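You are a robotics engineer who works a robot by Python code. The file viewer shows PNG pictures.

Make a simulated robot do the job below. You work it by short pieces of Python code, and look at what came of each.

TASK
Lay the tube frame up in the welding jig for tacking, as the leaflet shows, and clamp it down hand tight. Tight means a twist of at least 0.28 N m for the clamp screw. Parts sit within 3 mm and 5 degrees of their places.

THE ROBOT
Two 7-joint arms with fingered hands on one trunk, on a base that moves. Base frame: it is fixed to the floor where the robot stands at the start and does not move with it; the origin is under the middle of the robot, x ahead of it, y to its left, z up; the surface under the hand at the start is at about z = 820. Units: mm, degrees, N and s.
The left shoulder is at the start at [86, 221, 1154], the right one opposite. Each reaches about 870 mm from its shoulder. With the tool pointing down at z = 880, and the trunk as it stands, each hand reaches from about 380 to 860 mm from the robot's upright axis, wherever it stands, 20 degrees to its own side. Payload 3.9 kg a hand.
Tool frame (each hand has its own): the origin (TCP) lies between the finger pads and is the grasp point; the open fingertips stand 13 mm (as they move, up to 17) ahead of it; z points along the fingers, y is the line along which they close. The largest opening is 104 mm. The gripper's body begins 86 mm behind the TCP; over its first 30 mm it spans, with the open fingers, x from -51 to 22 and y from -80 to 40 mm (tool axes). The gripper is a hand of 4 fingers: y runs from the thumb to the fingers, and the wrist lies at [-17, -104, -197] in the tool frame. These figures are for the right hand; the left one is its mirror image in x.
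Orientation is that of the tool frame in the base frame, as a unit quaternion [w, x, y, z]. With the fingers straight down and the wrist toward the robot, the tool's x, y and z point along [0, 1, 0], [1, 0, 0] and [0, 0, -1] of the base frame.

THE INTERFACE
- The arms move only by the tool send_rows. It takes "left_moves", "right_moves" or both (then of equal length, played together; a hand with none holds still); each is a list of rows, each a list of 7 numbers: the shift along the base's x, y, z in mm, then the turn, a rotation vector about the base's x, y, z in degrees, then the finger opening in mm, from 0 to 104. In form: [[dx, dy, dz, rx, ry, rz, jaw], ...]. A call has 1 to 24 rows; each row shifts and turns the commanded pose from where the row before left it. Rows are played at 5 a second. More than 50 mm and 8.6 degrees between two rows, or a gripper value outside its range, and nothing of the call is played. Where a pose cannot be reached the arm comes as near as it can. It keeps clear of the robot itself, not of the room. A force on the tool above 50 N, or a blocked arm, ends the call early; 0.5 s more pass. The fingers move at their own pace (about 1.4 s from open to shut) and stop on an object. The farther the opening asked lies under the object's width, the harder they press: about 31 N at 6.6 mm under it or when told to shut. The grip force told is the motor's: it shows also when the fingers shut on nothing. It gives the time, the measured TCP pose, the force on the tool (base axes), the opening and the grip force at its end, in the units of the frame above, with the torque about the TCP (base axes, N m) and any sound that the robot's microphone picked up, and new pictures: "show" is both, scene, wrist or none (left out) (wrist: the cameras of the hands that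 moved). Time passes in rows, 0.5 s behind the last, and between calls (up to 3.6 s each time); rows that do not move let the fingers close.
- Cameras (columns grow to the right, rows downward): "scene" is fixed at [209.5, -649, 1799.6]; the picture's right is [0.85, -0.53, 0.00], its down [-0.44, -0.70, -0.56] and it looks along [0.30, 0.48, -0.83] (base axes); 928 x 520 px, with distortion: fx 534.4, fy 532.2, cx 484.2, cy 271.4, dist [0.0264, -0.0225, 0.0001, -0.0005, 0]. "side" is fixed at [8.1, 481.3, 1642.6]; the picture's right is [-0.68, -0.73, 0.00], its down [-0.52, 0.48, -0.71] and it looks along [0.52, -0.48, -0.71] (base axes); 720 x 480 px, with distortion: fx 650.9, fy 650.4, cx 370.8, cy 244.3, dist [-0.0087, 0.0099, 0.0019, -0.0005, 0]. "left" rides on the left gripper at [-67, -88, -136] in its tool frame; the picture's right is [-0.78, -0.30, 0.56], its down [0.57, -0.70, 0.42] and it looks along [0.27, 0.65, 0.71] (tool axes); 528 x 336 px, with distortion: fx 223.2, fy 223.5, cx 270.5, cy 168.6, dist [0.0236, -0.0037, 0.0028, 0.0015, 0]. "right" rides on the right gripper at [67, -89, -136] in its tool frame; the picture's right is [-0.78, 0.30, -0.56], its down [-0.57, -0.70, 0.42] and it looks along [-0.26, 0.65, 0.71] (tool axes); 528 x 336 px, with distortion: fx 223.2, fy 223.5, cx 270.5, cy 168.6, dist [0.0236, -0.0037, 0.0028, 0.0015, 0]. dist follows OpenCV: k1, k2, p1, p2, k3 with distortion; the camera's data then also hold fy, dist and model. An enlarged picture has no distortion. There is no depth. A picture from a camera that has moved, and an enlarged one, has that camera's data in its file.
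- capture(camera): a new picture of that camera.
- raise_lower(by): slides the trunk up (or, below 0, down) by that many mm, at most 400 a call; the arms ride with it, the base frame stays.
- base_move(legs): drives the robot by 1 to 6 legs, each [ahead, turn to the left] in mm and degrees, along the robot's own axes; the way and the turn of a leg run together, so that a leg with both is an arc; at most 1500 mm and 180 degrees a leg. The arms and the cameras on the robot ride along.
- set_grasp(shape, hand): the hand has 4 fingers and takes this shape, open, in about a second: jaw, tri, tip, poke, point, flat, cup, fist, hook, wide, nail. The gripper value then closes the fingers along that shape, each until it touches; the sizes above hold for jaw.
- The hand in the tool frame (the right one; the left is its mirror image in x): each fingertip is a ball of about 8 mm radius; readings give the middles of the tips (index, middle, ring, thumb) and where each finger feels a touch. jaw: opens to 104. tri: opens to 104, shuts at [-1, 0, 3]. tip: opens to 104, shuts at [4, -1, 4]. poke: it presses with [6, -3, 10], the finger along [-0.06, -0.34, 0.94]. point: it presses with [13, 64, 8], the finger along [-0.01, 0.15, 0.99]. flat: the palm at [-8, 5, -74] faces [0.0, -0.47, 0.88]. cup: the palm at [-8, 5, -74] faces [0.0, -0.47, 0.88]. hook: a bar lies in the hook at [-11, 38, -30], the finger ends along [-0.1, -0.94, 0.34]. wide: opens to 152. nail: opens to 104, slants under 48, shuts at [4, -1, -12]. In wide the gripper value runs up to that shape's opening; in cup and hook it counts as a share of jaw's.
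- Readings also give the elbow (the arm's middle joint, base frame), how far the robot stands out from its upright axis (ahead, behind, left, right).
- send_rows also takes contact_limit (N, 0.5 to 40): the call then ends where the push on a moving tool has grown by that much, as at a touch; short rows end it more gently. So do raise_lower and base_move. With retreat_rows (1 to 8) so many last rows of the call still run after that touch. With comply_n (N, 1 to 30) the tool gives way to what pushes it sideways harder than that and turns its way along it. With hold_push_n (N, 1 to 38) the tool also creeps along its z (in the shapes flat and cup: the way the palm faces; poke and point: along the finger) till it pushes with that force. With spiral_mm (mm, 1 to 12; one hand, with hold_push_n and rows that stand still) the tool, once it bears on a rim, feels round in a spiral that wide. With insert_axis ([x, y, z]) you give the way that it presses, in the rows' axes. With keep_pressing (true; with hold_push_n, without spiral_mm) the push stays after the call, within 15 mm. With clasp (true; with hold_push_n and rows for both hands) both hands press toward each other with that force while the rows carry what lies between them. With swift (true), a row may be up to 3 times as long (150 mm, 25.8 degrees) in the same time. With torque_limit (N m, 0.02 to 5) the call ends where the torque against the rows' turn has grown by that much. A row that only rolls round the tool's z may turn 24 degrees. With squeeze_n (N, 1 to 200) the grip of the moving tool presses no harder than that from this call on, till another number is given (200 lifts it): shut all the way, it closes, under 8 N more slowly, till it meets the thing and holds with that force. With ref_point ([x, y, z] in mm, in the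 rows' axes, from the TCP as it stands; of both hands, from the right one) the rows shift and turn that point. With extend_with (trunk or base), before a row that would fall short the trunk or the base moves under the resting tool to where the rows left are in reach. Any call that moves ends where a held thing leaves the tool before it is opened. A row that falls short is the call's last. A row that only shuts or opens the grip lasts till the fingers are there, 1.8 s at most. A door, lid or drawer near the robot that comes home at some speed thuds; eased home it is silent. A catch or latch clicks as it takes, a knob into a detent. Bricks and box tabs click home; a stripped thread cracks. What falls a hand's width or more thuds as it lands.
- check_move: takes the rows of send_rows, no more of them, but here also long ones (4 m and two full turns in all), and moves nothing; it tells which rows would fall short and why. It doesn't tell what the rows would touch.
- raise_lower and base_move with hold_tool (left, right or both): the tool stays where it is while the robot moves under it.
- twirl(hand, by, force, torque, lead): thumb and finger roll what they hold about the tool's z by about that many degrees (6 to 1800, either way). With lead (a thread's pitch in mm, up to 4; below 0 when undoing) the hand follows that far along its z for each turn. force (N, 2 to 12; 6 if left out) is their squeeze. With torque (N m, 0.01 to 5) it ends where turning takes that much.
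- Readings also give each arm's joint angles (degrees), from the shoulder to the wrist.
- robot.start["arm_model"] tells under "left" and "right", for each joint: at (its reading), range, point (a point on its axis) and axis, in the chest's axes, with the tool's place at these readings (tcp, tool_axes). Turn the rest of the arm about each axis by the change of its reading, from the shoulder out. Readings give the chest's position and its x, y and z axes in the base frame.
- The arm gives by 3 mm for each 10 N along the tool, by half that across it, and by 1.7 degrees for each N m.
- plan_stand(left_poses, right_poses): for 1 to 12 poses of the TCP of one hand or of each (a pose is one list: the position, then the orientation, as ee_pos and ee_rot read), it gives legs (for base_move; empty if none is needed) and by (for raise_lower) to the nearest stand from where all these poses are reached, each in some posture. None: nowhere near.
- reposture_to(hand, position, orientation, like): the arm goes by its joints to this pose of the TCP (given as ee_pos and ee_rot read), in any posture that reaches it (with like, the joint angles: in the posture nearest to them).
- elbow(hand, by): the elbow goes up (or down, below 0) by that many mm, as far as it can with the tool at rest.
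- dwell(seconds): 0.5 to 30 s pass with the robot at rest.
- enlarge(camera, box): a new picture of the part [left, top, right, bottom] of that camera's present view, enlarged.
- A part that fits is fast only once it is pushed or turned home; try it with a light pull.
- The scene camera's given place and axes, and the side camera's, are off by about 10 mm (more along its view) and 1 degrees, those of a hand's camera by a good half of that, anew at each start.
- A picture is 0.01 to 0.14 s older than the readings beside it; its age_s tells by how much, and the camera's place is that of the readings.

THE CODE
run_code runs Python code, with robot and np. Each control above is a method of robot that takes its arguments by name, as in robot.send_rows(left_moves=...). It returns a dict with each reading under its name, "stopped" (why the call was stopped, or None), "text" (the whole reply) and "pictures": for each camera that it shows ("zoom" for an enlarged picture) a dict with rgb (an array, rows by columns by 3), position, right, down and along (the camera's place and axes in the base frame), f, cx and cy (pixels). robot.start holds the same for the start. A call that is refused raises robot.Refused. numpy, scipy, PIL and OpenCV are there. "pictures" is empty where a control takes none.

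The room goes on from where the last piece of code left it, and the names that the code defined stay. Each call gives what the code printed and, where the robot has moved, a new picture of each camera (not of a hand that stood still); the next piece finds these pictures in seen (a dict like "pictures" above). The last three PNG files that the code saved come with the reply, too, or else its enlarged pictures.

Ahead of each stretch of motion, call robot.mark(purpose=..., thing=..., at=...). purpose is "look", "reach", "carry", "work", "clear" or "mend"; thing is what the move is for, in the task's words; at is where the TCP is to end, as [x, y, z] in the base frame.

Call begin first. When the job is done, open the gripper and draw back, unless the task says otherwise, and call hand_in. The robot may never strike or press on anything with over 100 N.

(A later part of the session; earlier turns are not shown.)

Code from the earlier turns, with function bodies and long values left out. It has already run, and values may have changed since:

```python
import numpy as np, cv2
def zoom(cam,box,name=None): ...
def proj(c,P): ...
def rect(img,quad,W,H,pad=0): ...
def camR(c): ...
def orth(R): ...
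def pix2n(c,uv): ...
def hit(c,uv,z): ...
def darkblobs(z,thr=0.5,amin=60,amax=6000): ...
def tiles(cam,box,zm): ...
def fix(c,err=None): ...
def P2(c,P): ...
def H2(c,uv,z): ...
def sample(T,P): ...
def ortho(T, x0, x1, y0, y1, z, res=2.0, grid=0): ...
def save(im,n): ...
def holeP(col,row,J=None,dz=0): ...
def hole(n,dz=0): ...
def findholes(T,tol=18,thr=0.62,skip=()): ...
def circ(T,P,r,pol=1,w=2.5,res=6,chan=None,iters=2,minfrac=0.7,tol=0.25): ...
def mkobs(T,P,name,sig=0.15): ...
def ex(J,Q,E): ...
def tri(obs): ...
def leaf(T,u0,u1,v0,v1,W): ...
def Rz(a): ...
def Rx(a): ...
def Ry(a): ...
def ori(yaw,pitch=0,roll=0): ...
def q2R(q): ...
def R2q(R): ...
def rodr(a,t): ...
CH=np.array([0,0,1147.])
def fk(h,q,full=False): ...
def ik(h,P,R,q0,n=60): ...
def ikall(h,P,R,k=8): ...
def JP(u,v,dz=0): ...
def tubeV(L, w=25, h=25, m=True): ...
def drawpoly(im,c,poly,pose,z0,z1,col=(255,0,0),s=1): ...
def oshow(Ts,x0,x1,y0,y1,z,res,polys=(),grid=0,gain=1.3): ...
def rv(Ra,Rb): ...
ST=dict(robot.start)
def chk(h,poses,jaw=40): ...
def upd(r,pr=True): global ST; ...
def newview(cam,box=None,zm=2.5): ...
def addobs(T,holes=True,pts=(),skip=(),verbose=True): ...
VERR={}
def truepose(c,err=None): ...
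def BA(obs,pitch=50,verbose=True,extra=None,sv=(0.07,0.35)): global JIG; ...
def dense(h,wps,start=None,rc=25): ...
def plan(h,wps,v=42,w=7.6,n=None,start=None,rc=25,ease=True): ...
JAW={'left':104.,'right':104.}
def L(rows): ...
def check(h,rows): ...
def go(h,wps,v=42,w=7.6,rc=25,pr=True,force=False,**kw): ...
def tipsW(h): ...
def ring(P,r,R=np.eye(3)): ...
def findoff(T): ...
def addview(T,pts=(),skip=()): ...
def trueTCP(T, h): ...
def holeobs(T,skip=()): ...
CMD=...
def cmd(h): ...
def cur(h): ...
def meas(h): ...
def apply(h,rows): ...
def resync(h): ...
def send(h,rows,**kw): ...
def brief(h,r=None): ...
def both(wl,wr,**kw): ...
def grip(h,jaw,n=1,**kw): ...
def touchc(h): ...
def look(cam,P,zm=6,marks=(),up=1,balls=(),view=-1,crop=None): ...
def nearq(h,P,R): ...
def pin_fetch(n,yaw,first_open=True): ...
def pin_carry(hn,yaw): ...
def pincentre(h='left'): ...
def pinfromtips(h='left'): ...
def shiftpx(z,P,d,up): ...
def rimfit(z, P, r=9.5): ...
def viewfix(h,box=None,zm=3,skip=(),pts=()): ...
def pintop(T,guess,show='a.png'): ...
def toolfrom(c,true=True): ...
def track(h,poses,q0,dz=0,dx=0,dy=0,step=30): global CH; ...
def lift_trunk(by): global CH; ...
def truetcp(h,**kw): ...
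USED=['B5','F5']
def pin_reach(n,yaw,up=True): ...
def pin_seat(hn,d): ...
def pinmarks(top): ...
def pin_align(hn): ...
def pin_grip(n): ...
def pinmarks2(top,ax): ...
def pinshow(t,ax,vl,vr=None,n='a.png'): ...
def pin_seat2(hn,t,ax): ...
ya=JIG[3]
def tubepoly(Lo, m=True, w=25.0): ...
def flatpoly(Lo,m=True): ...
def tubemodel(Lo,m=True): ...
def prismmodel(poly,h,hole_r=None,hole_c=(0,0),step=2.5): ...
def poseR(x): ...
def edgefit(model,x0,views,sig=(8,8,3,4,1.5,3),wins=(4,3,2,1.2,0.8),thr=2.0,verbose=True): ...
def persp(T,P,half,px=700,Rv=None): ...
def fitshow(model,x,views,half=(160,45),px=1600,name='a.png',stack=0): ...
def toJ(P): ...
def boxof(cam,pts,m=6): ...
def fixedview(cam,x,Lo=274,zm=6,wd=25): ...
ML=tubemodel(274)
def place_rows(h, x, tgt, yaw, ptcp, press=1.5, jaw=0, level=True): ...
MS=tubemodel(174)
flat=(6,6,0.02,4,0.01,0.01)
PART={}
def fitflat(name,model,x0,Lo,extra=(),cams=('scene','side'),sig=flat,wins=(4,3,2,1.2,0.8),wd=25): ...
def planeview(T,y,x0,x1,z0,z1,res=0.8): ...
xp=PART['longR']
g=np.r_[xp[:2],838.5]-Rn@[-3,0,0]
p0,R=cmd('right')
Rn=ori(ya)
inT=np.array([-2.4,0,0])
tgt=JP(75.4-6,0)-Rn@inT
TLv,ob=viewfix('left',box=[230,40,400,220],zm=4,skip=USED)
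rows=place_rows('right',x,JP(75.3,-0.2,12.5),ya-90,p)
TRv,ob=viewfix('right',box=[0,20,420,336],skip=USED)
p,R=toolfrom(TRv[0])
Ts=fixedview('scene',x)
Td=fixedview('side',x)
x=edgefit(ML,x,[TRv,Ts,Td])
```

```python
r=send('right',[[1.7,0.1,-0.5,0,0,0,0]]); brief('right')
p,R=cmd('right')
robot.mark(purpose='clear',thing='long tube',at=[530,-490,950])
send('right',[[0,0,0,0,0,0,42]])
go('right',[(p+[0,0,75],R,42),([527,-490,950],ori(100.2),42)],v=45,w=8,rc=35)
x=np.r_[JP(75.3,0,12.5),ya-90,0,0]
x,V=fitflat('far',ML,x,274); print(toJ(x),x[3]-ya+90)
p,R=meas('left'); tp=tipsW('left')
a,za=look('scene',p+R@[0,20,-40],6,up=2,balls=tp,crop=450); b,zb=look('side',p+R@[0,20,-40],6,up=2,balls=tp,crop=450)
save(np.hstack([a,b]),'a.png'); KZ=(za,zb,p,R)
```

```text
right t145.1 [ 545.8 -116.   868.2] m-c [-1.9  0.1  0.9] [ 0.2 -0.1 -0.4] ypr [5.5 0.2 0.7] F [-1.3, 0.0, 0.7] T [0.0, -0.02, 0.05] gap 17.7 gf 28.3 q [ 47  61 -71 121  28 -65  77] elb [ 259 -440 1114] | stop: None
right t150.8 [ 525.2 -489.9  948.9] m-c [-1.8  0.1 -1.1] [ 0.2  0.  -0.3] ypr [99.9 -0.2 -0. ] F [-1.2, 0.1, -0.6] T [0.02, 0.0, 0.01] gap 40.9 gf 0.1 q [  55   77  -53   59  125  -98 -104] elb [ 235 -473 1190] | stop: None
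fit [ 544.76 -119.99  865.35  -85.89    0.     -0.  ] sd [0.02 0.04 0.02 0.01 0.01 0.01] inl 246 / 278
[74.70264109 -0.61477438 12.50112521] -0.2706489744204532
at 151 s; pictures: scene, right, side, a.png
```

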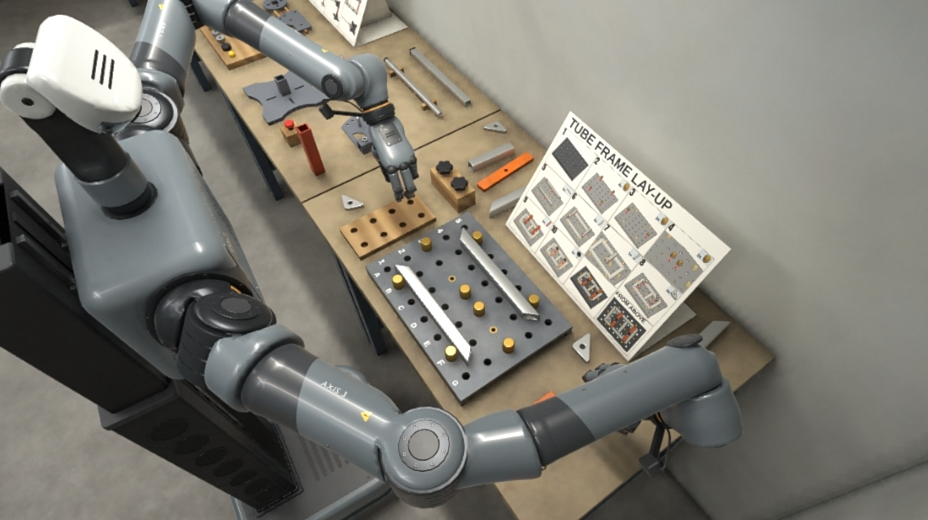

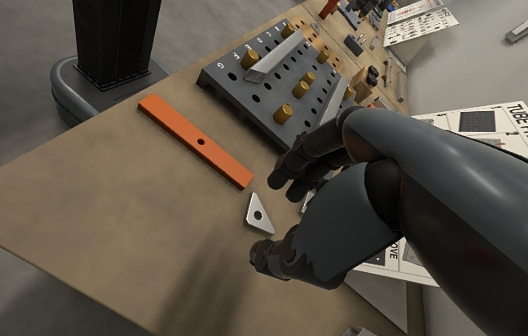

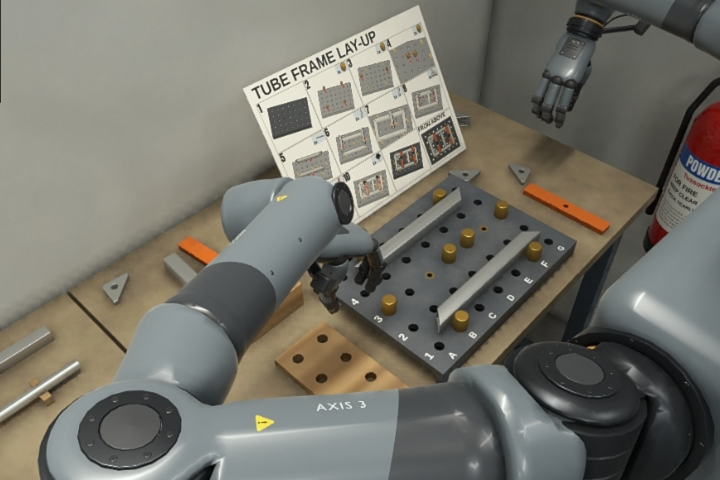

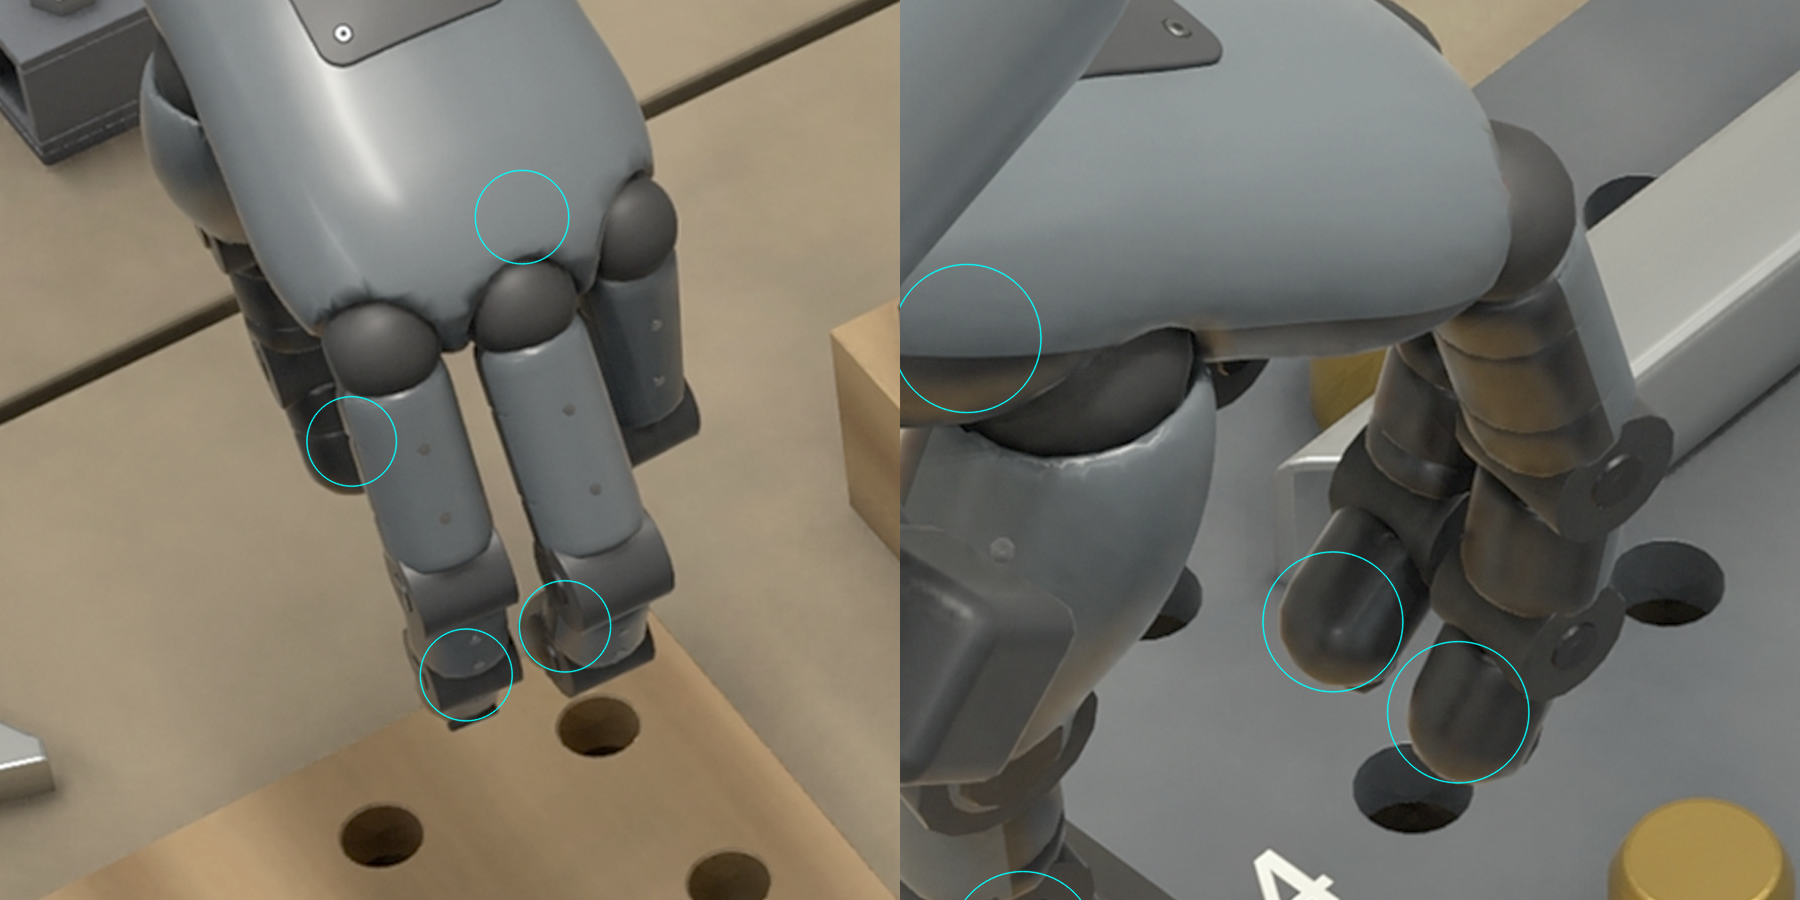

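```python
za,zb,p,R=KZ; c0=p+R@[0,20,-40]
def cp(z,uv,ox=0,up=2,crop=450): return P2(z,c0)[0]+(np.array(uv,float)-[ox+crop,crop])/up
for n,ua,ub in [('iPIP',(402,590),(1617,475)),('iDIP',(412,655),(1575,645)),('iMCP',(382,345),(1505,215))]:
    t=tri([(za,cp(za,ua)),(zb,cp(zb,ub,900))]); print(n,np.round(R.T@(t-p),1))
def onplane(z,uv,xt):
    c=fix(z); n=pix2n(c,[uv])[0]; d=R.T@(camR(c)@np.r_[n,1]); o=R.T@(c['position']-p); return o+d*(xt-o[0])/d[0]
print('mPIP',onplane(za,cp(za,(548,572)),2.5),'mDIP',onplane(za,cp(za,(553,648)),3))
xs=PART['shortR']; ax=Rz(xs[3]-180)[:,0]; gR=np.r_[xs[:2],839]-28*ax
for dx,dz in[(240,45),(260,45),(280,45),(260,0)]:
    print(dx,dz,track('right',[(gR+[0,0,100],ori(100.2)),(gR,ori(100.2))],ST['right_joint angles'],dz,dx))
print(ST['right_joint angles'],ST['chest position'])
xl=PART['shortL']; ax=Rz(xl[3]-180)[:,0]; gL=np.r_[xl[:2],839]-36*ax
print(track('left',[(gL+[0,0,100],ori(-88)),(gL,ori(-88))],ST['left_joint angles'],45,260))
for dx,dz in[(60,45),(100,45),(100,100)]:
    print(dx,dz); [print('   ',o) for o in track('left',[(np.array([gL[0]-260+dx,130,950]),ori(-88)),(JP(36,125,100),ori(94.4)@np.eye(3)) if False else (np.array([480,100,950]),ori(0)),(JP(36,125,100),ori(94.4)),(JP(36,125,17),ori(94.4))],ST['left_joint angles'],dz,dx)]
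    print('    R',track('right',[(np.array([gR[0]-260+dx,-490,950]),ori(100)),(JP(-28,-125,17),ori(94.4))],ST['right_joint angles'],dz,dx)[-1])
```

```text
iPIP [-20.7  40.5 -36. ]
iDIP [-19.5  34.5 -13. ]
iMCP [-13.  30. -79.]
mPIP [  2.5         48.60428586 -34.29650532] mDIP [  3.          44.01449943 -11.03749854]
240 45 ['[  57   74  -56   59  125  -96 -102] e0 m19 w99 elb[ 488 -462 1190]', '[  51   63  -53   48  118  -92 -110] e0 m23 w21 elb[ 506 -440 1137]']
260 45 ['[  52   78  -51   67  126  -94 -100] e0 m21 w99 elb[ 484 -476 1189]', '[  45   68  -48   58  118  -90 -107] e0 m25 w22 elb[ 500 -459 1136]']
280 45 ['[ 45  82 -46  73 126 -93 -99] e0 m22 w99 elb[ 482 -487 1190]', '[  39   71  -44   66  118  -89 -105] e0 m26 w24 elb[ 496 -473 1137]']
260 0 ['[ 58  81 -54  68 129 -97 -98] e0 m18 w99 elb[ 481 -478 1168]', '[  47   73  -50   63  122  -91 -104] e0 m24 w20 elb[ 491 -470 1116]']
[54.8, 77.1, -52.6, 59.1, 125.4, -98.5, -104.3] [0.3, 0.6, 1190.4]
['[ 80  76 -87 134 101 -38 -23] e0 m10 w99 elb[ 521  449 1249]', '[ 63  68 -86 127  84 -35 -22] e0 m17 w11 elb[ 531  444 1175]']
60 45
    [ 75  88 -80 134 114 -43 -39] e0 m10 w99 elb[ 269  479 1258]
    [  -5   -9  -35  137  -29 -101   15] e0 m7 w-40 elb[130 160 908]
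    [  21  -23  -24   84  -69 -115   98] e203 m0 w-161 elb[239  92 955]
    [  13  -23  -29   80  -57 -115  112] e120 m0 w-174 elb[207  93 943]
    R [  7  85 -21 126 110 -62 -65] e0 m18 w22 elb[ 173 -509 1159]
100 45
    [ 75  88 -80 134 114 -43 -39] e0 m10 w99 elb[ 309  479 1258]
    [-16 -12 -42 142 -36 -99  12] e0 m2 w-54 elb[120 143 917]
    [   9  -23  -33   90  -75 -115   96] e199 m0 w-157 elb[232  93 939]
    [   2  -23  -36   86  -63 -115  110] e119 m0 w-171 elb[201  94 934]
    R [ -8  89 -10 133 111 -58 -66] e0 m11 w15 elb[ 182 -513 1177]
100 100
    [ 70  84 -85 132 107 -38 -39] e0 m12 w99 elb[ 324  475 1292]
    [ 18  56 -61 144   4 -93  79] e48 m0 w-88 elb[ 265  442 1079]
    [   3  -23  -35   88  -67 -115  106] e145 m0 w-106 elb[208  94 989]
    [   1  -23  -37   82  -55 -115  119] e71 m0 w-119 elb[196  94 988]
    R [ -2  84 -24 129 104 -55 -68] e0 m15 w19 elb[ 192 -510 1206]
at 151 s; pictures: none, as the robot has not moved
```

```python
def drive(d):
    global CH
    old={h:meas(h)[0] for h in CMD}; b0=np.array(ST['robot x, y, heading'],float)
    r=upd(robot.base_move(legs=[[d,0]])); b1=np.array(ST['robot x, y, heading'],float)
    Q=Rz(b1[2]-b0[2])
    for h in CMD:
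        CMD[h][0]=np.r_[b1[:2],0]+Q@(CMD[h][0]-np.r_[b0[:2],0]); CMD[h][1]=Q@CMD[h][1]
    CH=np.array([b1[0],b1[1],CH[2]]); print(r['stopped'],b0,b1,r['chest position']); brief('left');brief('right'); return r
robot.mark(purpose='reach',thing='short tubes',at=[767,-490,950])
r=drive(240)
```

```text
None [ 0.5  1.9 -0.1] [ 2.405e+02 -1.000e+00  1.000e-01] [244.7, 0.1, 1189.7]
left t152.4 [687.4 114.6 972.3] m-c [ 2.8  0.9 -2.7] [-0.   0.7  0.3] ypr [-87.5   0.   -0.7] F [0.4, -0.2, 1.0] T [0.0, 0.01, -0.02] gap 41.8 gf 0.1 q [ 82  85 -83 130 118 -45 -37] elb [ 469  468 1269] | stop: None
right t152.4 [ 769.7 -489.9  947.2] m-c [ 1.   1.2 -2.8] [-0.1  0.3 -0.6] ypr [99.8  0.1  0.4] F [1.2, 0.8, -0.7] T [-0.04, 0.03, 0.02] gap 40.9 gf 0.0 q [  55   77  -53   59  125  -98 -104] elb [ 475 -474 1197] | stop: None
at 152 s; pictures: scene, right, left, side
```

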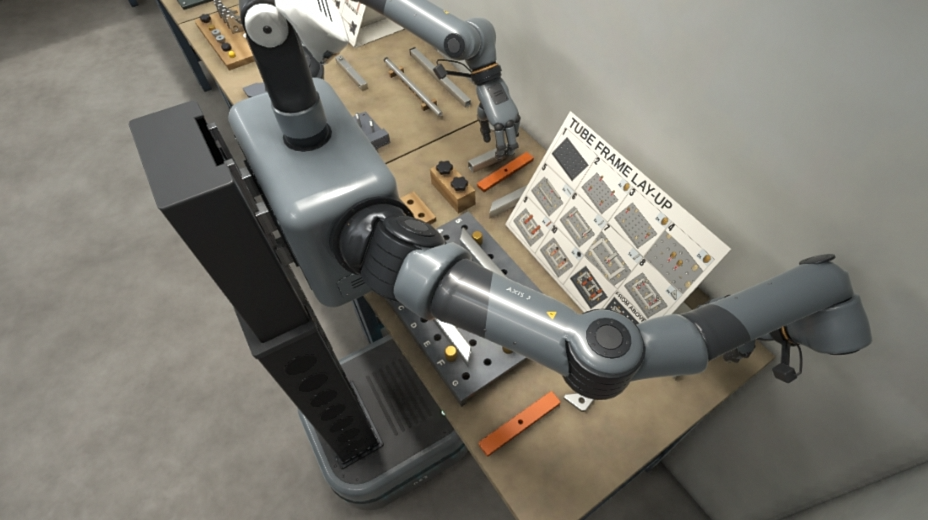

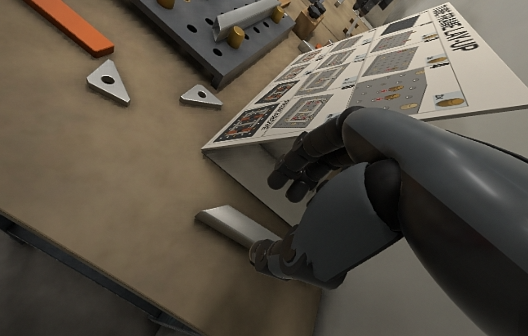

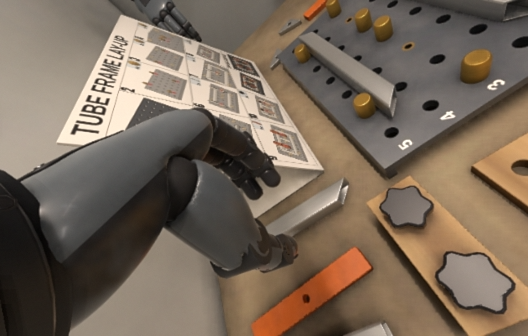

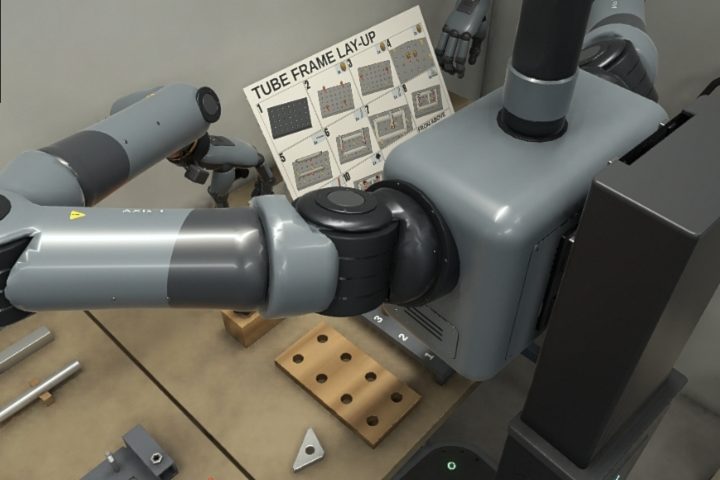

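```python
TLv,ob=viewfix('left',box=[220,0,528,336],skip=USED); pL,RL=toolfrom(TLv[0]); print('L',pL,pL-CMD['left'][0],rv(CMD['left'][1],RL))
TRv,ob=viewfix('right',box=[120,0,330,300],zm=4,skip=USED); pR,RR=toolfrom(TRv[0]); print('R',pR,pR-CMD['right'][0],rv(CMD['right'][1],RR))
x1=edgefit(MS,PART['shortL'],[TLv],flat); x2=edgefit(MS,PART['shortR'],[TRv],flat); print(x1-PART['shortL'],x2-PART['shortR'])
fitshow(MS,PART['shortL'],[TLv],(120,70),900,'a.png'); fitshow(MS,PART['shortR'],[TRv],(120,70),900,'b.png')
```

```text
view 10 holes; TCP corr [-0.4 -0.5  0.4] rms 0.05
L [687.55382192 115.18984941 973.1142168 ] [ 2.95533308  1.53595788 -1.8867832 ] [-0.05488513  0.65954618  0.25305311]
view 5 holes; TCP corr [ 0.1  1.4 -0.4] rms 0.11
R [ 770.55149319 -489.10821983  946.97240859] [ 1.83666335  1.94695191 -3.03059141] [-0.03137127  0.33329105 -0.53231483]
fit [720.34  61.82 833.33 181.84   0.     0.  ] sd [0.05 0.05 0.02 0.05 0.01 0.01] inl 78 / 89
fit [ 813.93 -455.24  833.35  189.78   -0.     -0.  ] sd [0.06 0.05 0.02 0.04 0.01 0.01] inl 66 / 76
[ 1.44220082e-01 -6.95615628e-02 -1.76891034e-03 -1.84631125e-02
  9.53846613e-05  5.56794323e-05] [-2.66764221e-01 -3.70150677e-01  1.65901236e-03 -4.22173357e-01
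  8.34794870e-04 -4.18835731e-04]
at 152 s; pictures: a.png, b.png
```

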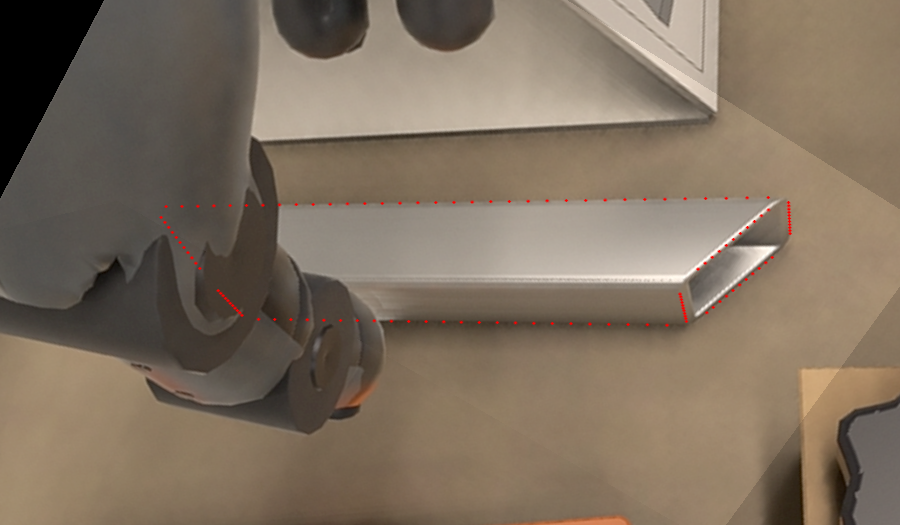

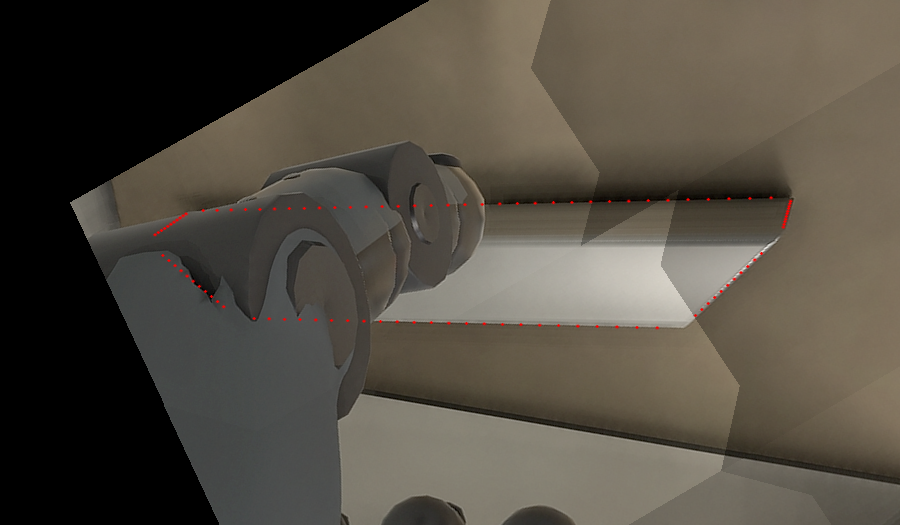

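```python
CMD['left']=[pL.copy(),RL.copy()]; CMD['right']=[pR.copy(),RR.copy()]
xl=PART['shortL']; aL=Rz(xl[3]-180)[:,0]; gL=np.r_[xl[:2],838.5]+33*aL; RnL=ori(xl[3]-270)
xs=(PART['shortR']+x2)/2; aR=Rz(xs[3]-180)[:,0]; gR=np.r_[xs[:2],838.5]-28*aR; RnR=ori(xs[3]-90)
nL=-RnL[:,1]; nR=-RnR[:,1]
robot.mark(purpose='reach',thing='short tubes',at=gL.tolist())
r=both([(gL+nL*24+[0,0,62],RnL,40),(gL+nL*1.5+[0,0,33],RnL,40),(gL+[0,0,15],RnL,40)],[(gR+nR*22+[0,0,62],RnR,40),(gR+nR*1.5+[0,0,33],RnR,40),(gR+[0,0,15],RnR,40)]) if False else None
wl=[(gL+nL*24+[0,0,64],RnL,40),(gL+nL*1+[0,0,34],RnL,40),(gL,RnL,40)]; wr=[(gR+nR*22+[0,0,64],RnR,40),(gR+nR*1+[0,0,34],RnR,40),(gR,RnR,40)]
a=plan('left',wl,v=20,rc=10); b=plan('right',wr,n=len(a),rc=10)
c=robot.check_move(left_moves=L(a),right_moves=L(b))['text']; print(c)
if c.startswith('every'):
    r=upd(robot.send_rows(left_moves=L(a),right_moves=L(b))); apply('left',a);apply('right',b); JAW.update(left=40,right=40); brief('left');brief('right')
```

```text
every row is in reach
left fingertips at the last pose, as now bent (base frame): [[743.0, 33.0, 836.0], [763.0, 34.0, 836.0], [780.0, 70.0, 894.0], [750.0, 92.0, 837.0]]
right fingertips at the last pose, as now bent (base frame): [[769.0, -434.0, 836.0], [789.0, -430.0, 836.0], [810.0, -427.0, 840.0], [788.0, -490.0, 837.0]]
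left t154.8 [749.6  61.4 838.6] m-c [-3.6 -1.6  0.1] [-0.1 -0.1 -0. ] ypr [-88.2  -0.1   0.1] F [0.7, 0.1, -1.0] T [0.02, -0.02, 0.03] gap 40.7 gf 0.1 q [ 74  60 -90 108 107 -35 -40] elb [ 554  407 1191] | stop: None
right t154.8 [ 783.3 -461.4  838.6] m-c [-3.2 -1.5  0.1] [-0.1  0.1 -0.2] ypr [99.8  0.1  0.1] F [-0.3, -0.6, 0.6] T [0.02, 0.01, 0.02] gap 40.3 gf 0.2 q [  51   65  -56   51  121  -90 -109] elb [ 504 -447 1139] | stop: None
at 155 s; pictures: scene, right, left, side
```

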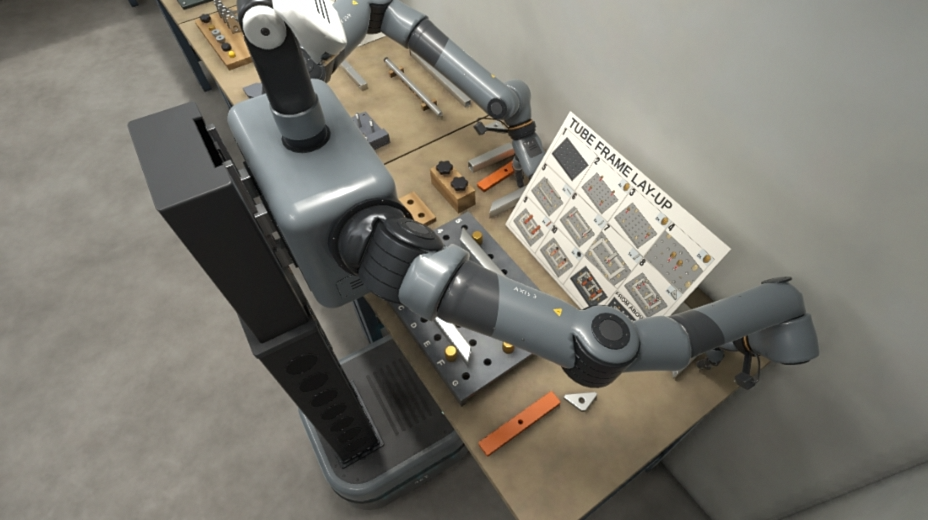

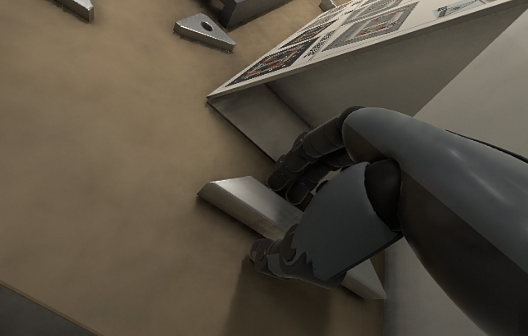

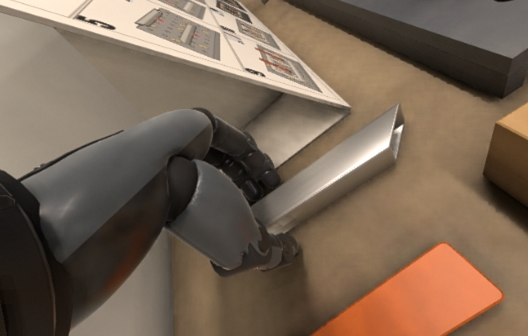

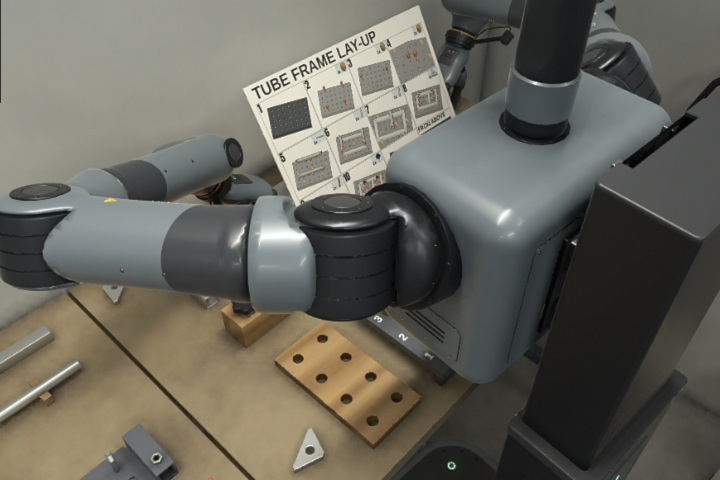

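```python
def handview(h,box=None,zm=3):
    T=newview(h,box or ([120,40,470,336] if h=='left' else [60,40,420,336]),zm); VERR[(h,T[0]['view'])]=np.zeros(6); return T
inhand={}
for h,xx in(('left',xl),('right',xs)):
    T=handview(h); p,R=toolfrom(T[0]); x=edgefit(MS,xx,[T],(5,5,1.5,3,0.1,0.1)); inhand[h]=R.T@(x[:3]-p); print(h,np.round(p-CMD[h][0],1),inhand[h])
```

```text
fit [7.1858e+02 5.9980e+01 8.3162e+02 1.8183e+02 3.0000e-02 0.0000e+00] sd [0.1  0.14 0.22 0.08 0.09 0.1 ] inl 85 / 93
left [-4.8 -0.8  0.4] [-29.8773297    1.19632296   7.1556159 ]
fit [ 8.1298e+02 -4.5706e+02  8.3652e+02  1.9029e+02  9.0000e-02 -5.0000e-02] sd [0.07 0.14 0.17 0.07 0.09 0.1 ] inl 66 / 67
right [-2.8 -1.   3.4] [-29.49775804  -1.18991462   5.32416795]
at 155 s; pictures: 739_zoom.png, 740_zoom.png, 741_zoom.png
```

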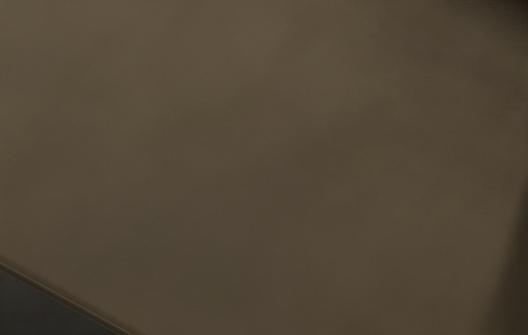

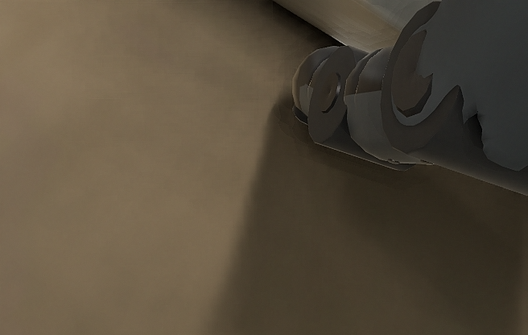

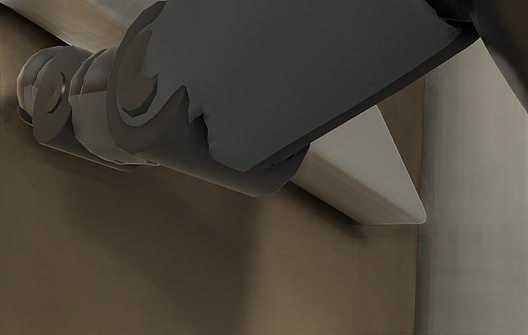

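```python
def send2(a,b,**kw):
    r=upd(robot.send_rows(left_moves=L(a),right_moves=L(b),**kw)); apply('left',a);apply('right',b); JAW.update(left=a[-1][6],right=b[-1][6])
    if r['stopped']: resync('left');resync('right'); print(r['text'])
    brief('left');brief('right'); return r
CMD['left'][0]+=[-3.3,-1.3,0.5]; CMD['right'][0]+=[-2.5,-1.2,0]
Z6=[0]*6
r=send2([[4,-0.6,-2,0,0,0,37],Z6+[36],Z6+[0],Z6+[0]],[[0,-0.8,-0.5,0,0,0,37],Z6+[36],Z6+[0],Z6+[0]],squeeze_n=30)
print(ST['left_touch'],ST['right_touch'])
assert ST['left_finger_gap']>12 and ST['right_finger_gap']>12
pl,Rl=cmd('left'); pr_,Rr=cmd('right')
robot.mark(purpose='carry',thing='short tubes',at=[pl[0]-10,pl[1]+60,960])
wl=[(pl+nL*3+[0,0,28],Rl,0),(pl+nL*24+[0,0,62],Rl,0),(pl+nL*55+[-12,0,122],Rl,0)]; wr=[(pr_+nR*3+[0,0,28],Rr,0),(pr_+nR*18+[0,0,62],Rr,0),(pr_+nR*25+[-12,0,105],Rr,0)]
a=plan('left',wl,v=24,rc=12); b=plan('right',wr,n=len(a),rc=12)
c=robot.check_move(left_moves=L(a),right_moves=L(b))['text']; assert c.startswith('every'),c
r=send2(a,b); print(ST['left_touch'],ST['right_touch'])
```

```text
left t157.0 [752.4  62.  836.3] m-c [-1.5  0.9 -0.7] [-0.1 -0.2 -0. ] ypr [-88.2  -0.1   0.2] F [0.3, -0.3, 0.3] T [0.0, 0.01, 0.0] gap 13.6 gf 30.4 q [ 73  59 -90 107 107 -36 -40] elb [ 553  400 1189] | stop: None
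right t157.0 [ 782.5 -461.4  838.6] m-c [-1.5  0.5  0.6] [-0.1 -0.  -0.1] ypr [99.9  0.1  0. ] F [-0.7, 0.0, 0.6] T [0.03, -0.01, 0.0] gap 17.5 gf 29.6 q [  51   65  -56   51  121  -90 -110] elb [ 504 -447 1139] | stop: None
[[-7.1, 10.5, 4.7], [11.6, 11.1, 4.1], None, [1.4, -14.3, 2.7]] [[8.4, 11.7, 4.6], [-10.5, 12.4, 3.8], [-31.0, 12.4, 0.4], [0.7, -13.0, 2.1]]
left t159.1 [740.2 115.6 959.4] m-c [ 0.1 -0.4  0.4] [-0.1 -0.5 -0.1] ypr [-88.3  -0.1   0.5] F [0.9, -0.9, -2.2] T [0.01, -0.05, 0.03] gap 13.7 gf 30.0 q [ 80  77 -81 118 120 -48 -43] elb [ 499  449 1249] | stop: None
right t159.1 [ 774.7 -487.1  944.6] m-c [-1.6 -0.6  1.6] [-0.1  0.2 -0.2] ypr [99.8  0.1  0.2] F [0.1, 0.5, -2.4] T [-0.02, 0.06, 0.0] gap 17.3 gf 30.3 q [  55   75  -52   57  123  -99 -104] elb [ 484 -466 1184] | stop: None
[[-8.0, 11.2, 5.2], [11.1, 11.2, 4.4], None, [1.2, -14.3, 3.4]] [[8.0, 12.2, 3.5], [-11.6, 11.5, 3.6], [-30.7, 12.0, 0.1], [0.4, -12.6, 1.8]]
at 159 s; pictures: scene, right, left, side
```

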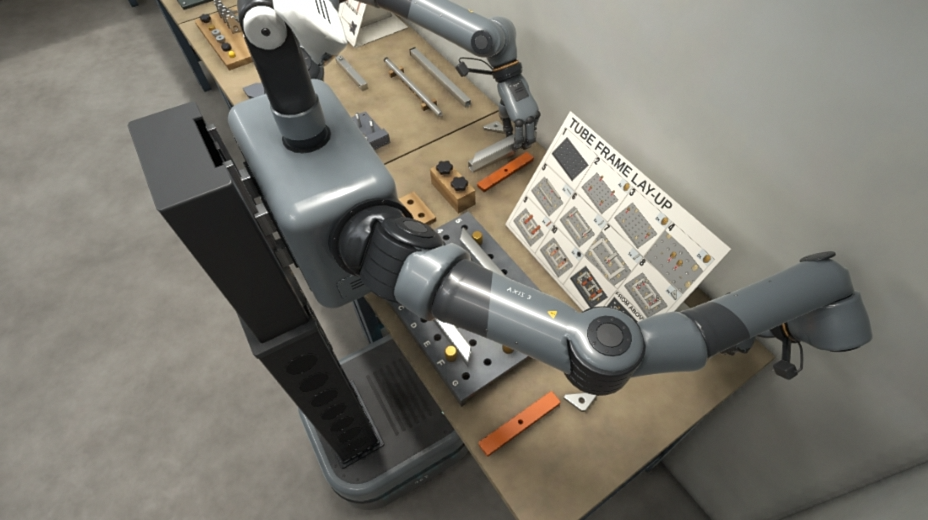

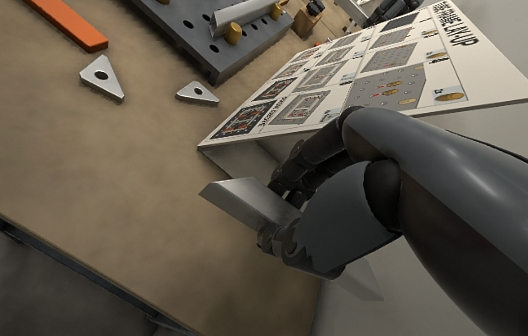

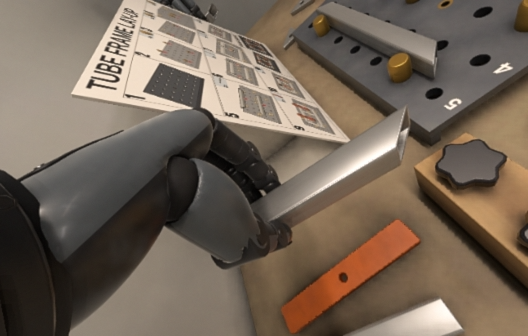

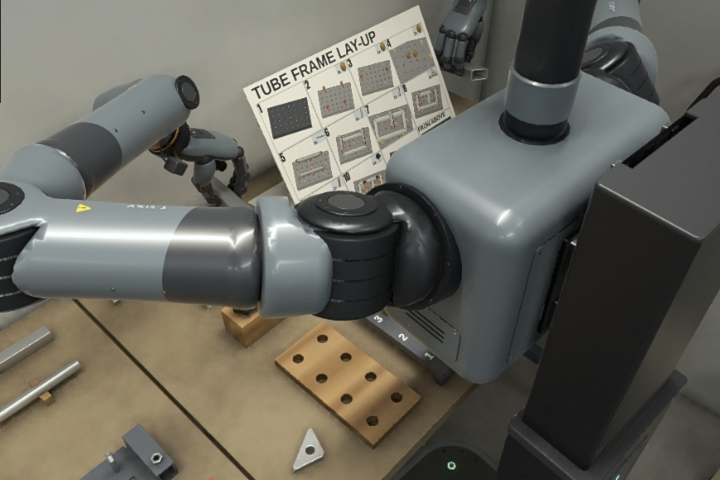

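```python
PA=JP(-34,125,17)
def manifold(h,P,R,dx,dz,k=24):
    global CH
    old=CH.copy(); CH=np.array([dx,0,1147.+dz]); o=ikall(h,P,R,k); out=[];last=[]
    for m,q in o:
        if any(np.abs(q-l).max()<12 for l in last): continue
        last.append(q); out.append('m%d %s elb%s'%(m,np.round(q).astype(int),np.round(fk(h,q,True)[2][3]).astype(int)))
    CH=old; return out
for dx,dz in[(80,45),(80,140),(0,45)]:
    print(dx,dz); [print('   ',o) for o in manifold('left',PA,ori(94.4),dx,dz)[:6]]
    p=cmd('left')[0]-[240-dx,0,0]
    seq=[(p,ori(-88)),([p[0]+10,100,950],ori(0)),([520,50,945],ori(70)),(PA+[0,0,70],ori(94.4)),(PA,ori(94.4))]
    [print('     t',o) for o in track('left',seq,ST['left_joint angles'],dz,dx)]
```

```text
80 45
    m23 [ 102   17 -108   95  -76   91    4] elb[ 455  174 1256]
    m0 [ 150  -11 -124  108  158  -55  172] elb[ 297    1 1375]
     t [ 71  75 -71 117 115 -52 -41] e0 m27 w99 elb[ 339  454 1226]
     t [ 55  64 -68 134  36 -80  85] e0 m10 w9 elb[ 350  440 1146]
     t [ 142   17 -128  122  118  -60  165] e0 m7 w6 elb[ 354  127 1428]
     t [ 155    0 -120  113  157  -62  171] e0 m1 w5 elb[ 286   38 1425]
     t [ 150  -11 -124  108  158  -55  172] e0 m0 w0 elb[ 297    1 1375]
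80 140
    m29 [  96    7 -118   84  -78   82    3] elb[ 450  140 1300]
    m22 [  85   12 -107   84  -90   93    4] elb[ 454  174 1256]
    m16 [  87   13 -108  106   91  -92 -155] elb[ 456  179 1267]
     t [ 66  69 -80 113 109 -43 -45] e0 m31 w99 elb[ 354  443 1287]
     t [ 44  58 -72 125  20 -74  85] e0 m19 w18 elb[ 335  430 1184]
     t [  77   34  -95  117   66 -108  172] e0 m0 w8 elb[ 448  290 1256]
     t [ 148  -15 -125  105  159  -52  172] e0 m0 w-130 elb[ 299  -10 1450]
     t [ 139  -23 -131   97  158  -48  172] e19 m0 w0 elb[ 314  -24 1397]
0 45
    m4 [  96   21 -101  104  100  -98 -167] elb[ 379  198 1237]
    m3 [ 137   -7 -131   97  148  -62  169] elb[ 271   30 1353]
     t [ 71  75 -71 117 115 -52 -41] e0 m27 w99 elb[ 259  454 1226]
     t [ 55  64 -68 134  36 -80  85] e0 m10 w9 elb[ 270  440 1146]
     t [ 112   33 -111  109   93  -88  161] e0 m11 w11 elb[ 358  237 1326]
     t [ 145    1 -128  101  150  -67  166] e0 m6 w6 elb[ 252   51 1400]
     t [ 138   -8 -132   96  150  -61  168] e0 m4 w5 elb[ 266   25 1352]
at 159 s; pictures: none, as the robot has not moved
```

```python
def simjoint(h,qa,qb,dx,dz,inT,Lo=174):
    global CH
    old=CH.copy(); CH=np.array([dx,0,1147.+dz])
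    for s in np.linspace(0,1,11):
        q=np.array(qa)+(np.array(qb)-qa)*s; P,R,pts,_=fk(h,q,True); c=P+R@inT
        print('  %.1f'%s,np.round(P).astype(int),'tilt %.0f'%np.degrees(np.arccos(-R[2,2])),'ends',np.round(c+R[:,0]*Lo/2).astype(int),np.round(c-R[:,0]*Lo/2).astype(int),'wr',np.round(pts[5]).astype(int),'elb',np.round(pts[3]).astype(int))
    CH=old
def ikat(h,P,R,q0,dx,dz):
    global CH
    old=CH.copy(); CH=np.array([dx,0,1147.+dz]); o=ik(h,np.array(P,float),R,q0); CH=old; return o
qa=np.array(ST['left_joint angles'])
for P in ([440,10,960],[450,30,1000]):
    qb,e,m=ikat('left',P,ori(94.4),[110,20,-110,98,-70,90,-5],80,45); print(qb.round(),e,m)
    simjoint('left',qa,qb,80,45,np.array([-34,0,5]))
print(track('left',[([440,10,960],ori(94.4)),(PA,ori(94.4))],qb,45,80))
```

```text
[ 120.   25. -112.  101.  -62.   89.   -3.] 0.003708525968000566 25.680671161040948
  0.0 [580 116 963] tilt 0 ends [633 118 959] [459 112 957] wr [ 592  221 1160] elb [ 340  449 1253]
  0.1 [659  76 993] tilt 21 ends [ 710   76 1007] [547  74 945] wr [ 604  186 1179] elb [ 362  431 1257]
  0.2 [ 707   15 1048] tilt 41 ends [ 750   12 1079] [618  19 966] wr [ 608  146 1199] elb [ 382  409 1264]
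  0.3 [ 709  -61 1111] tilt 59 ends [ 740  -69 1153] [ 651  -49 1005] wr [ 602  103 1217] elb [ 399  386 1273]
  0.4 [ 663 -137 1158] tilt 73 ends [ 680 -150 1207] [ 638 -119 1041] wr [ 586   59 1231] elb [ 413  360 1283]
  0.5 [ 581 -196 1173] tilt 80 ends [ 582 -212 1223] [ 588 -173 1054] wr [ 562   16 1238] elb [ 424  333 1295]
  0.6 [ 485 -220 1147] tilt 79 ends [ 471 -239 1195] [ 522 -193 1035] wr [ 533  -21 1237] elb [ 431  304 1307]
  0.7 [ 407 -201 1090] tilt 68 ends [ 378 -221 1130] [ 470 -172  991] wr [ 501  -53 1226] elb [ 435  275 1320]
  0.8 [ 369 -144 1022] tilt 50 ends [ 328 -162 1051] [ 458 -114  946] wr [ 472  -75 1208] elb [ 435  245 1332]
  0.9 [383 -66 971] tilt 26 ends [333 -79 984] [493 -42 926] wr [ 447  -89 1184] elb [ 431  215 1344]
  1.0 [440  10 960] tilt 0 ends [387   6 955] [561  19 955] wr [ 431  -95 1156] elb [ 424  184 1355]
[ 125.   31. -113.  104.  -60.   91.   -8.] 0.00464633591502752 23.830107195627008
  0.0 [580 116 963] tilt 0 ends [633 118 959] [459 112 957] wr [ 592  221 1160] elb [ 340  449 1253]
  0.1 [660  78 998] tilt 22 ends [ 711   79 1012] [549  76 949] wr [ 603  189 1183] elb [ 360  432 1260]
  0.2 [ 709   20 1059] tilt 42 ends [ 751   17 1090] [622  25 975] wr [ 606  151 1207] elb [ 378  413 1269]
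  0.3 [ 711  -53 1127] tilt 61 ends [ 741  -61 1171] [ 657  -41 1019] wr [ 600  111 1230] elb [ 393  391 1281]
  0.4 [ 666 -127 1179] tilt 75 ends [ 679 -139 1229] [ 646 -109 1061] wr [ 584   70 1248] elb [ 405  368 1294]
  0.5 [ 584 -183 1197] tilt 83 ends [ 581 -199 1248] [ 598 -162 1078] wr [ 561   30 1258] elb [ 414  344 1308]
  0.6 [ 490 -206 1173] tilt 81 ends [ 473 -224 1220] [ 534 -183 1063] wr [ 533   -6 1261] elb [ 420  318 1324]
  0.7 [ 415 -187 1117] tilt 69 ends [ 383 -205 1157] [ 484 -162 1022] wr [ 504  -35 1254] elb [ 422  291 1340]
  0.8 [ 380 -129 1052] tilt 51 ends [ 337 -146 1079] [ 473 -104  978] wr [ 476  -56 1239] elb [ 421  264 1355]
  0.9 [ 395  -49 1005] tilt 27 ends [ 345  -61 1017] [506 -29 962] wr [ 454  -70 1219] elb [ 416  237 1371]
  1.0 [ 450   30 1000] tilt 0 ends [397  26 995] [571  39 995] wr [ 441  -75 1196] elb [ 408  209 1385]
['[ 120   25 -112  101  -62   89   -4] e0 m26 w99 elb[ 424  183 1356]', '[ 107   16 -112   95  -71   87    3] e0 m28 w27 elb[ 449  160 1277]']
at 159 s; pictures: none, as the robot has not moved
```

```python
for dx,dz in[(80,45),(80,140),(80,200),(120,140)]:
    print(dx,dz)
    p=cmd('left')[0]-[240-dx,0,0]+[0,0,dz-45]
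    seq=[(p,ori(-88)),([470,90,950],ori(-130)),([430,60,940],ori(-180)),([425,20,935],ori(-225)),(PA+[0,0,55],ori(94.4)),(PA,ori(94.4))]
    [print('     t',o) for o in track('left',seq,ST['left_joint angles'],dz,dx)]
```

```text
80 45
     t [ 71  75 -71 117 115 -52 -41] e0 m27 w99 elb[ 339  454 1226]
     t [ 56  67 -54 126 117 -76 -65] e0 m18 w20 elb[ 347  446 1166]
     t [ 80  53 -77 120 125 -88 -99] e0 m24 w20 elb[ 420  366 1215]
     t [ 101   34  -93  115  126  -92 -131] e0 m23 w22 elb[ 451  252 1279]
     t [ 105   24  -96  120  111  -97 -156] e0 m16 w19 elb[ 451  200 1289]
     t [ 100   20 -101  116  104  -93 -155] e0 m17 w17 elb[ 457  188 1253]
80 140
     t [ 71  75 -71 117 115 -52 -41] e0 m27 w99 elb[ 339  454 1321]
     t [ 53  63 -66 120 108 -68 -72] e0 m24 w24 elb[ 351  437 1233]
     t [  71   47  -84  115  113  -83 -103] e0 m29 w25 elb[ 422  355 1257]
     t [  90   27  -99  109  113  -88 -131] e0 m27 w26 elb[ 460  239 1306]
     t [  96   17 -105  113  100  -91 -155] e0 m17 w21 elb[ 458  180 1320]
     t [  90   12 -110  106   94  -89 -155] e0 m17 w17 elb[ 456  169 1281]
80 200
     t [ 71  75 -71 117 115 -52 -41] e0 m27 w99 elb[ 339  454 1381]
     t [ 50  58 -71 115 103 -64 -76] e0 m29 w26 elb[ 352  426 1266]
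     t [  65   42  -86  109  106  -81 -106] e0 m34 w31 elb[ 419  344 1279]
     t [  82   23 -101  103  106  -87 -133] e0 m28 w28 elb[ 457  231 1319]
     t [  89   12 -110  106   93  -88 -155] e0 m17 w20 elb[ 455  168 1337]
     t [  83    7 -114   97   89  -86 -157] e0 m15 w16 elb[ 446  159 1295]
120 140
     t [ 71  75 -71 117 115 -52 -41] e0 m27 w99 elb[ 379  454 1321]
     t [ 52  67 -68 129 106 -64 -68] e0 m15 w16 elb[ 375  451 1240]
     t [ 69  49 -84 123 110 -81 -97] e0 m21 w16 elb[ 454  367 1250]
     t [  89   27  -98  116  112  -86 -125] e0 m28 w22 elb[ 500  242 1304]
     t [  97   15 -105  118  101  -89 -149] e0 m23 w26 elb[ 497  169 1325]
     t [  91   10 -110  111   95  -87 -149] e0 m23 w23 elb[ 494  160 1282]
at 159 s; pictures: none, as the robot has not moved
```

```python
robot.mark(purpose='carry',thing='short tube to the G side',at=JP(-29,-125,17).tolist())
r=drive(-135); lift_trunk(60)
TRv,ob=viewfix('right',box=[60,0,420,336],skip=USED); pR,RR=toolfrom(TRv[0]); print('R',pR-CMD['right'][0])
x=np.r_[pR+RR@[-29.5,-0.5,4.8],190,0,0]; x=edgefit(MS,x,[TRv,fixedview('side',x,174)]); inR=RR.T@(x[:3]-pR); QR=RR.T@poseR(x); print(inR)
TLv,ob=viewfix('left',box=[150,0,528,336],skip=USED); pL,RL=toolfrom(TLv[0]); print('L',pL-CMD['left'][0])
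x=np.r_[pL+RL@[-33,-0.5,5],181.8,0,0]; x=edgefit(MS,x,[TLv,fixedview('scene',x,174)]); inL=RL.T@(x[:3]-pL); QL=RL.T@poseR(x); print(inL)
```

```text
None [ 2.402e+02 -1.000e+00  1.000e-01] [ 1.083e+02 -1.000e-01 -1.000e-01] [108.2, 0.3, 1187.9]
left t160.5 [608.5 114.9 957.9] m-c [-0.1 -0.3 -1.1] [ 0.  -0.1  0.2] ypr [-88.2  -0.    0.1] F [0.7, 1.5, -2.0] T [-0.01, -0.03, -0.04] gap 13.6 gf 30.0 q [ 80  77 -81 118 120 -48 -43] elb [ 370  448 1250] | stop: None
right t160.5 [ 641.7 -486.1  942.5] m-c [-1.   1.4 -0.5] [0.2 0.  0.1] ypr [99.9 -0.2 -0. ] F [0.1, 0.3, -2.1] T [0.01, 0.1, 0.01] gap 17.3 gf 29.8 q [  55   75  -51   57  124  -99 -104] elb [ 342 -469 1184] | stop: None
None [107.2, -1.3, 1251.2]
left t161.8 [ 607.1  116.6 1019.6] m-c [-1.5  1.4  0.6] [ 0.  -0.2  0.2] ypr [-88.2  -0.    0.2] F [-0.2, 0.0, -2.9] T [0.03, -0.07, 0.01] gap 13.6 gf 29.7 q [ 79  76 -80 117 119 -48 -43] elb [ 366  450 1311] | stop: None
right t161.8 [ 641.5 -486.8 1003.2] m-c [-1.2  0.7  0.2] [ 0.2 -0.1 -0. ] ypr [99.8 -0.2 -0.1] F [0.7, 0.0, -1.5] T [0.01, 0.04, -0.01] gap 17.3 gf 30.1 q [  54   74  -50   57  123  -99 -104] elb [ 347 -469 1244] | stop: None
view 19 holes; TCP corr [ 0.9  1.1 -0.7] rms 0.08
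R [-1.41852641  1.33304143  0.26925011]
fit [ 6.7147e+02 -4.8311e+02  9.9688e+02  1.8890e+02 -1.0500e+00 -2.0000e-02] sd [0.04 0.04 0.03 0.03 0.03 0.27] inl 163 / 207
[-30.23236331  -2.1258046    6.43187598]
view 16 holes; TCP corr [ 0.2 -1.   0.5] rms 0.08
L [-1.75671882  1.32482351 -0.70876727]
fit [ 574.13  115.63 1012.88  182.83    3.74   -1.35] sd [0.05 0.04 0.05 0.04 0.07 0.27] inl 130 / 177
[-32.74754464  -0.15634559   5.25779546]
at 162 s; pictures: scene, right, left, side, 771_zoom.png, 772_zoom.png, 773_zoom.png
```

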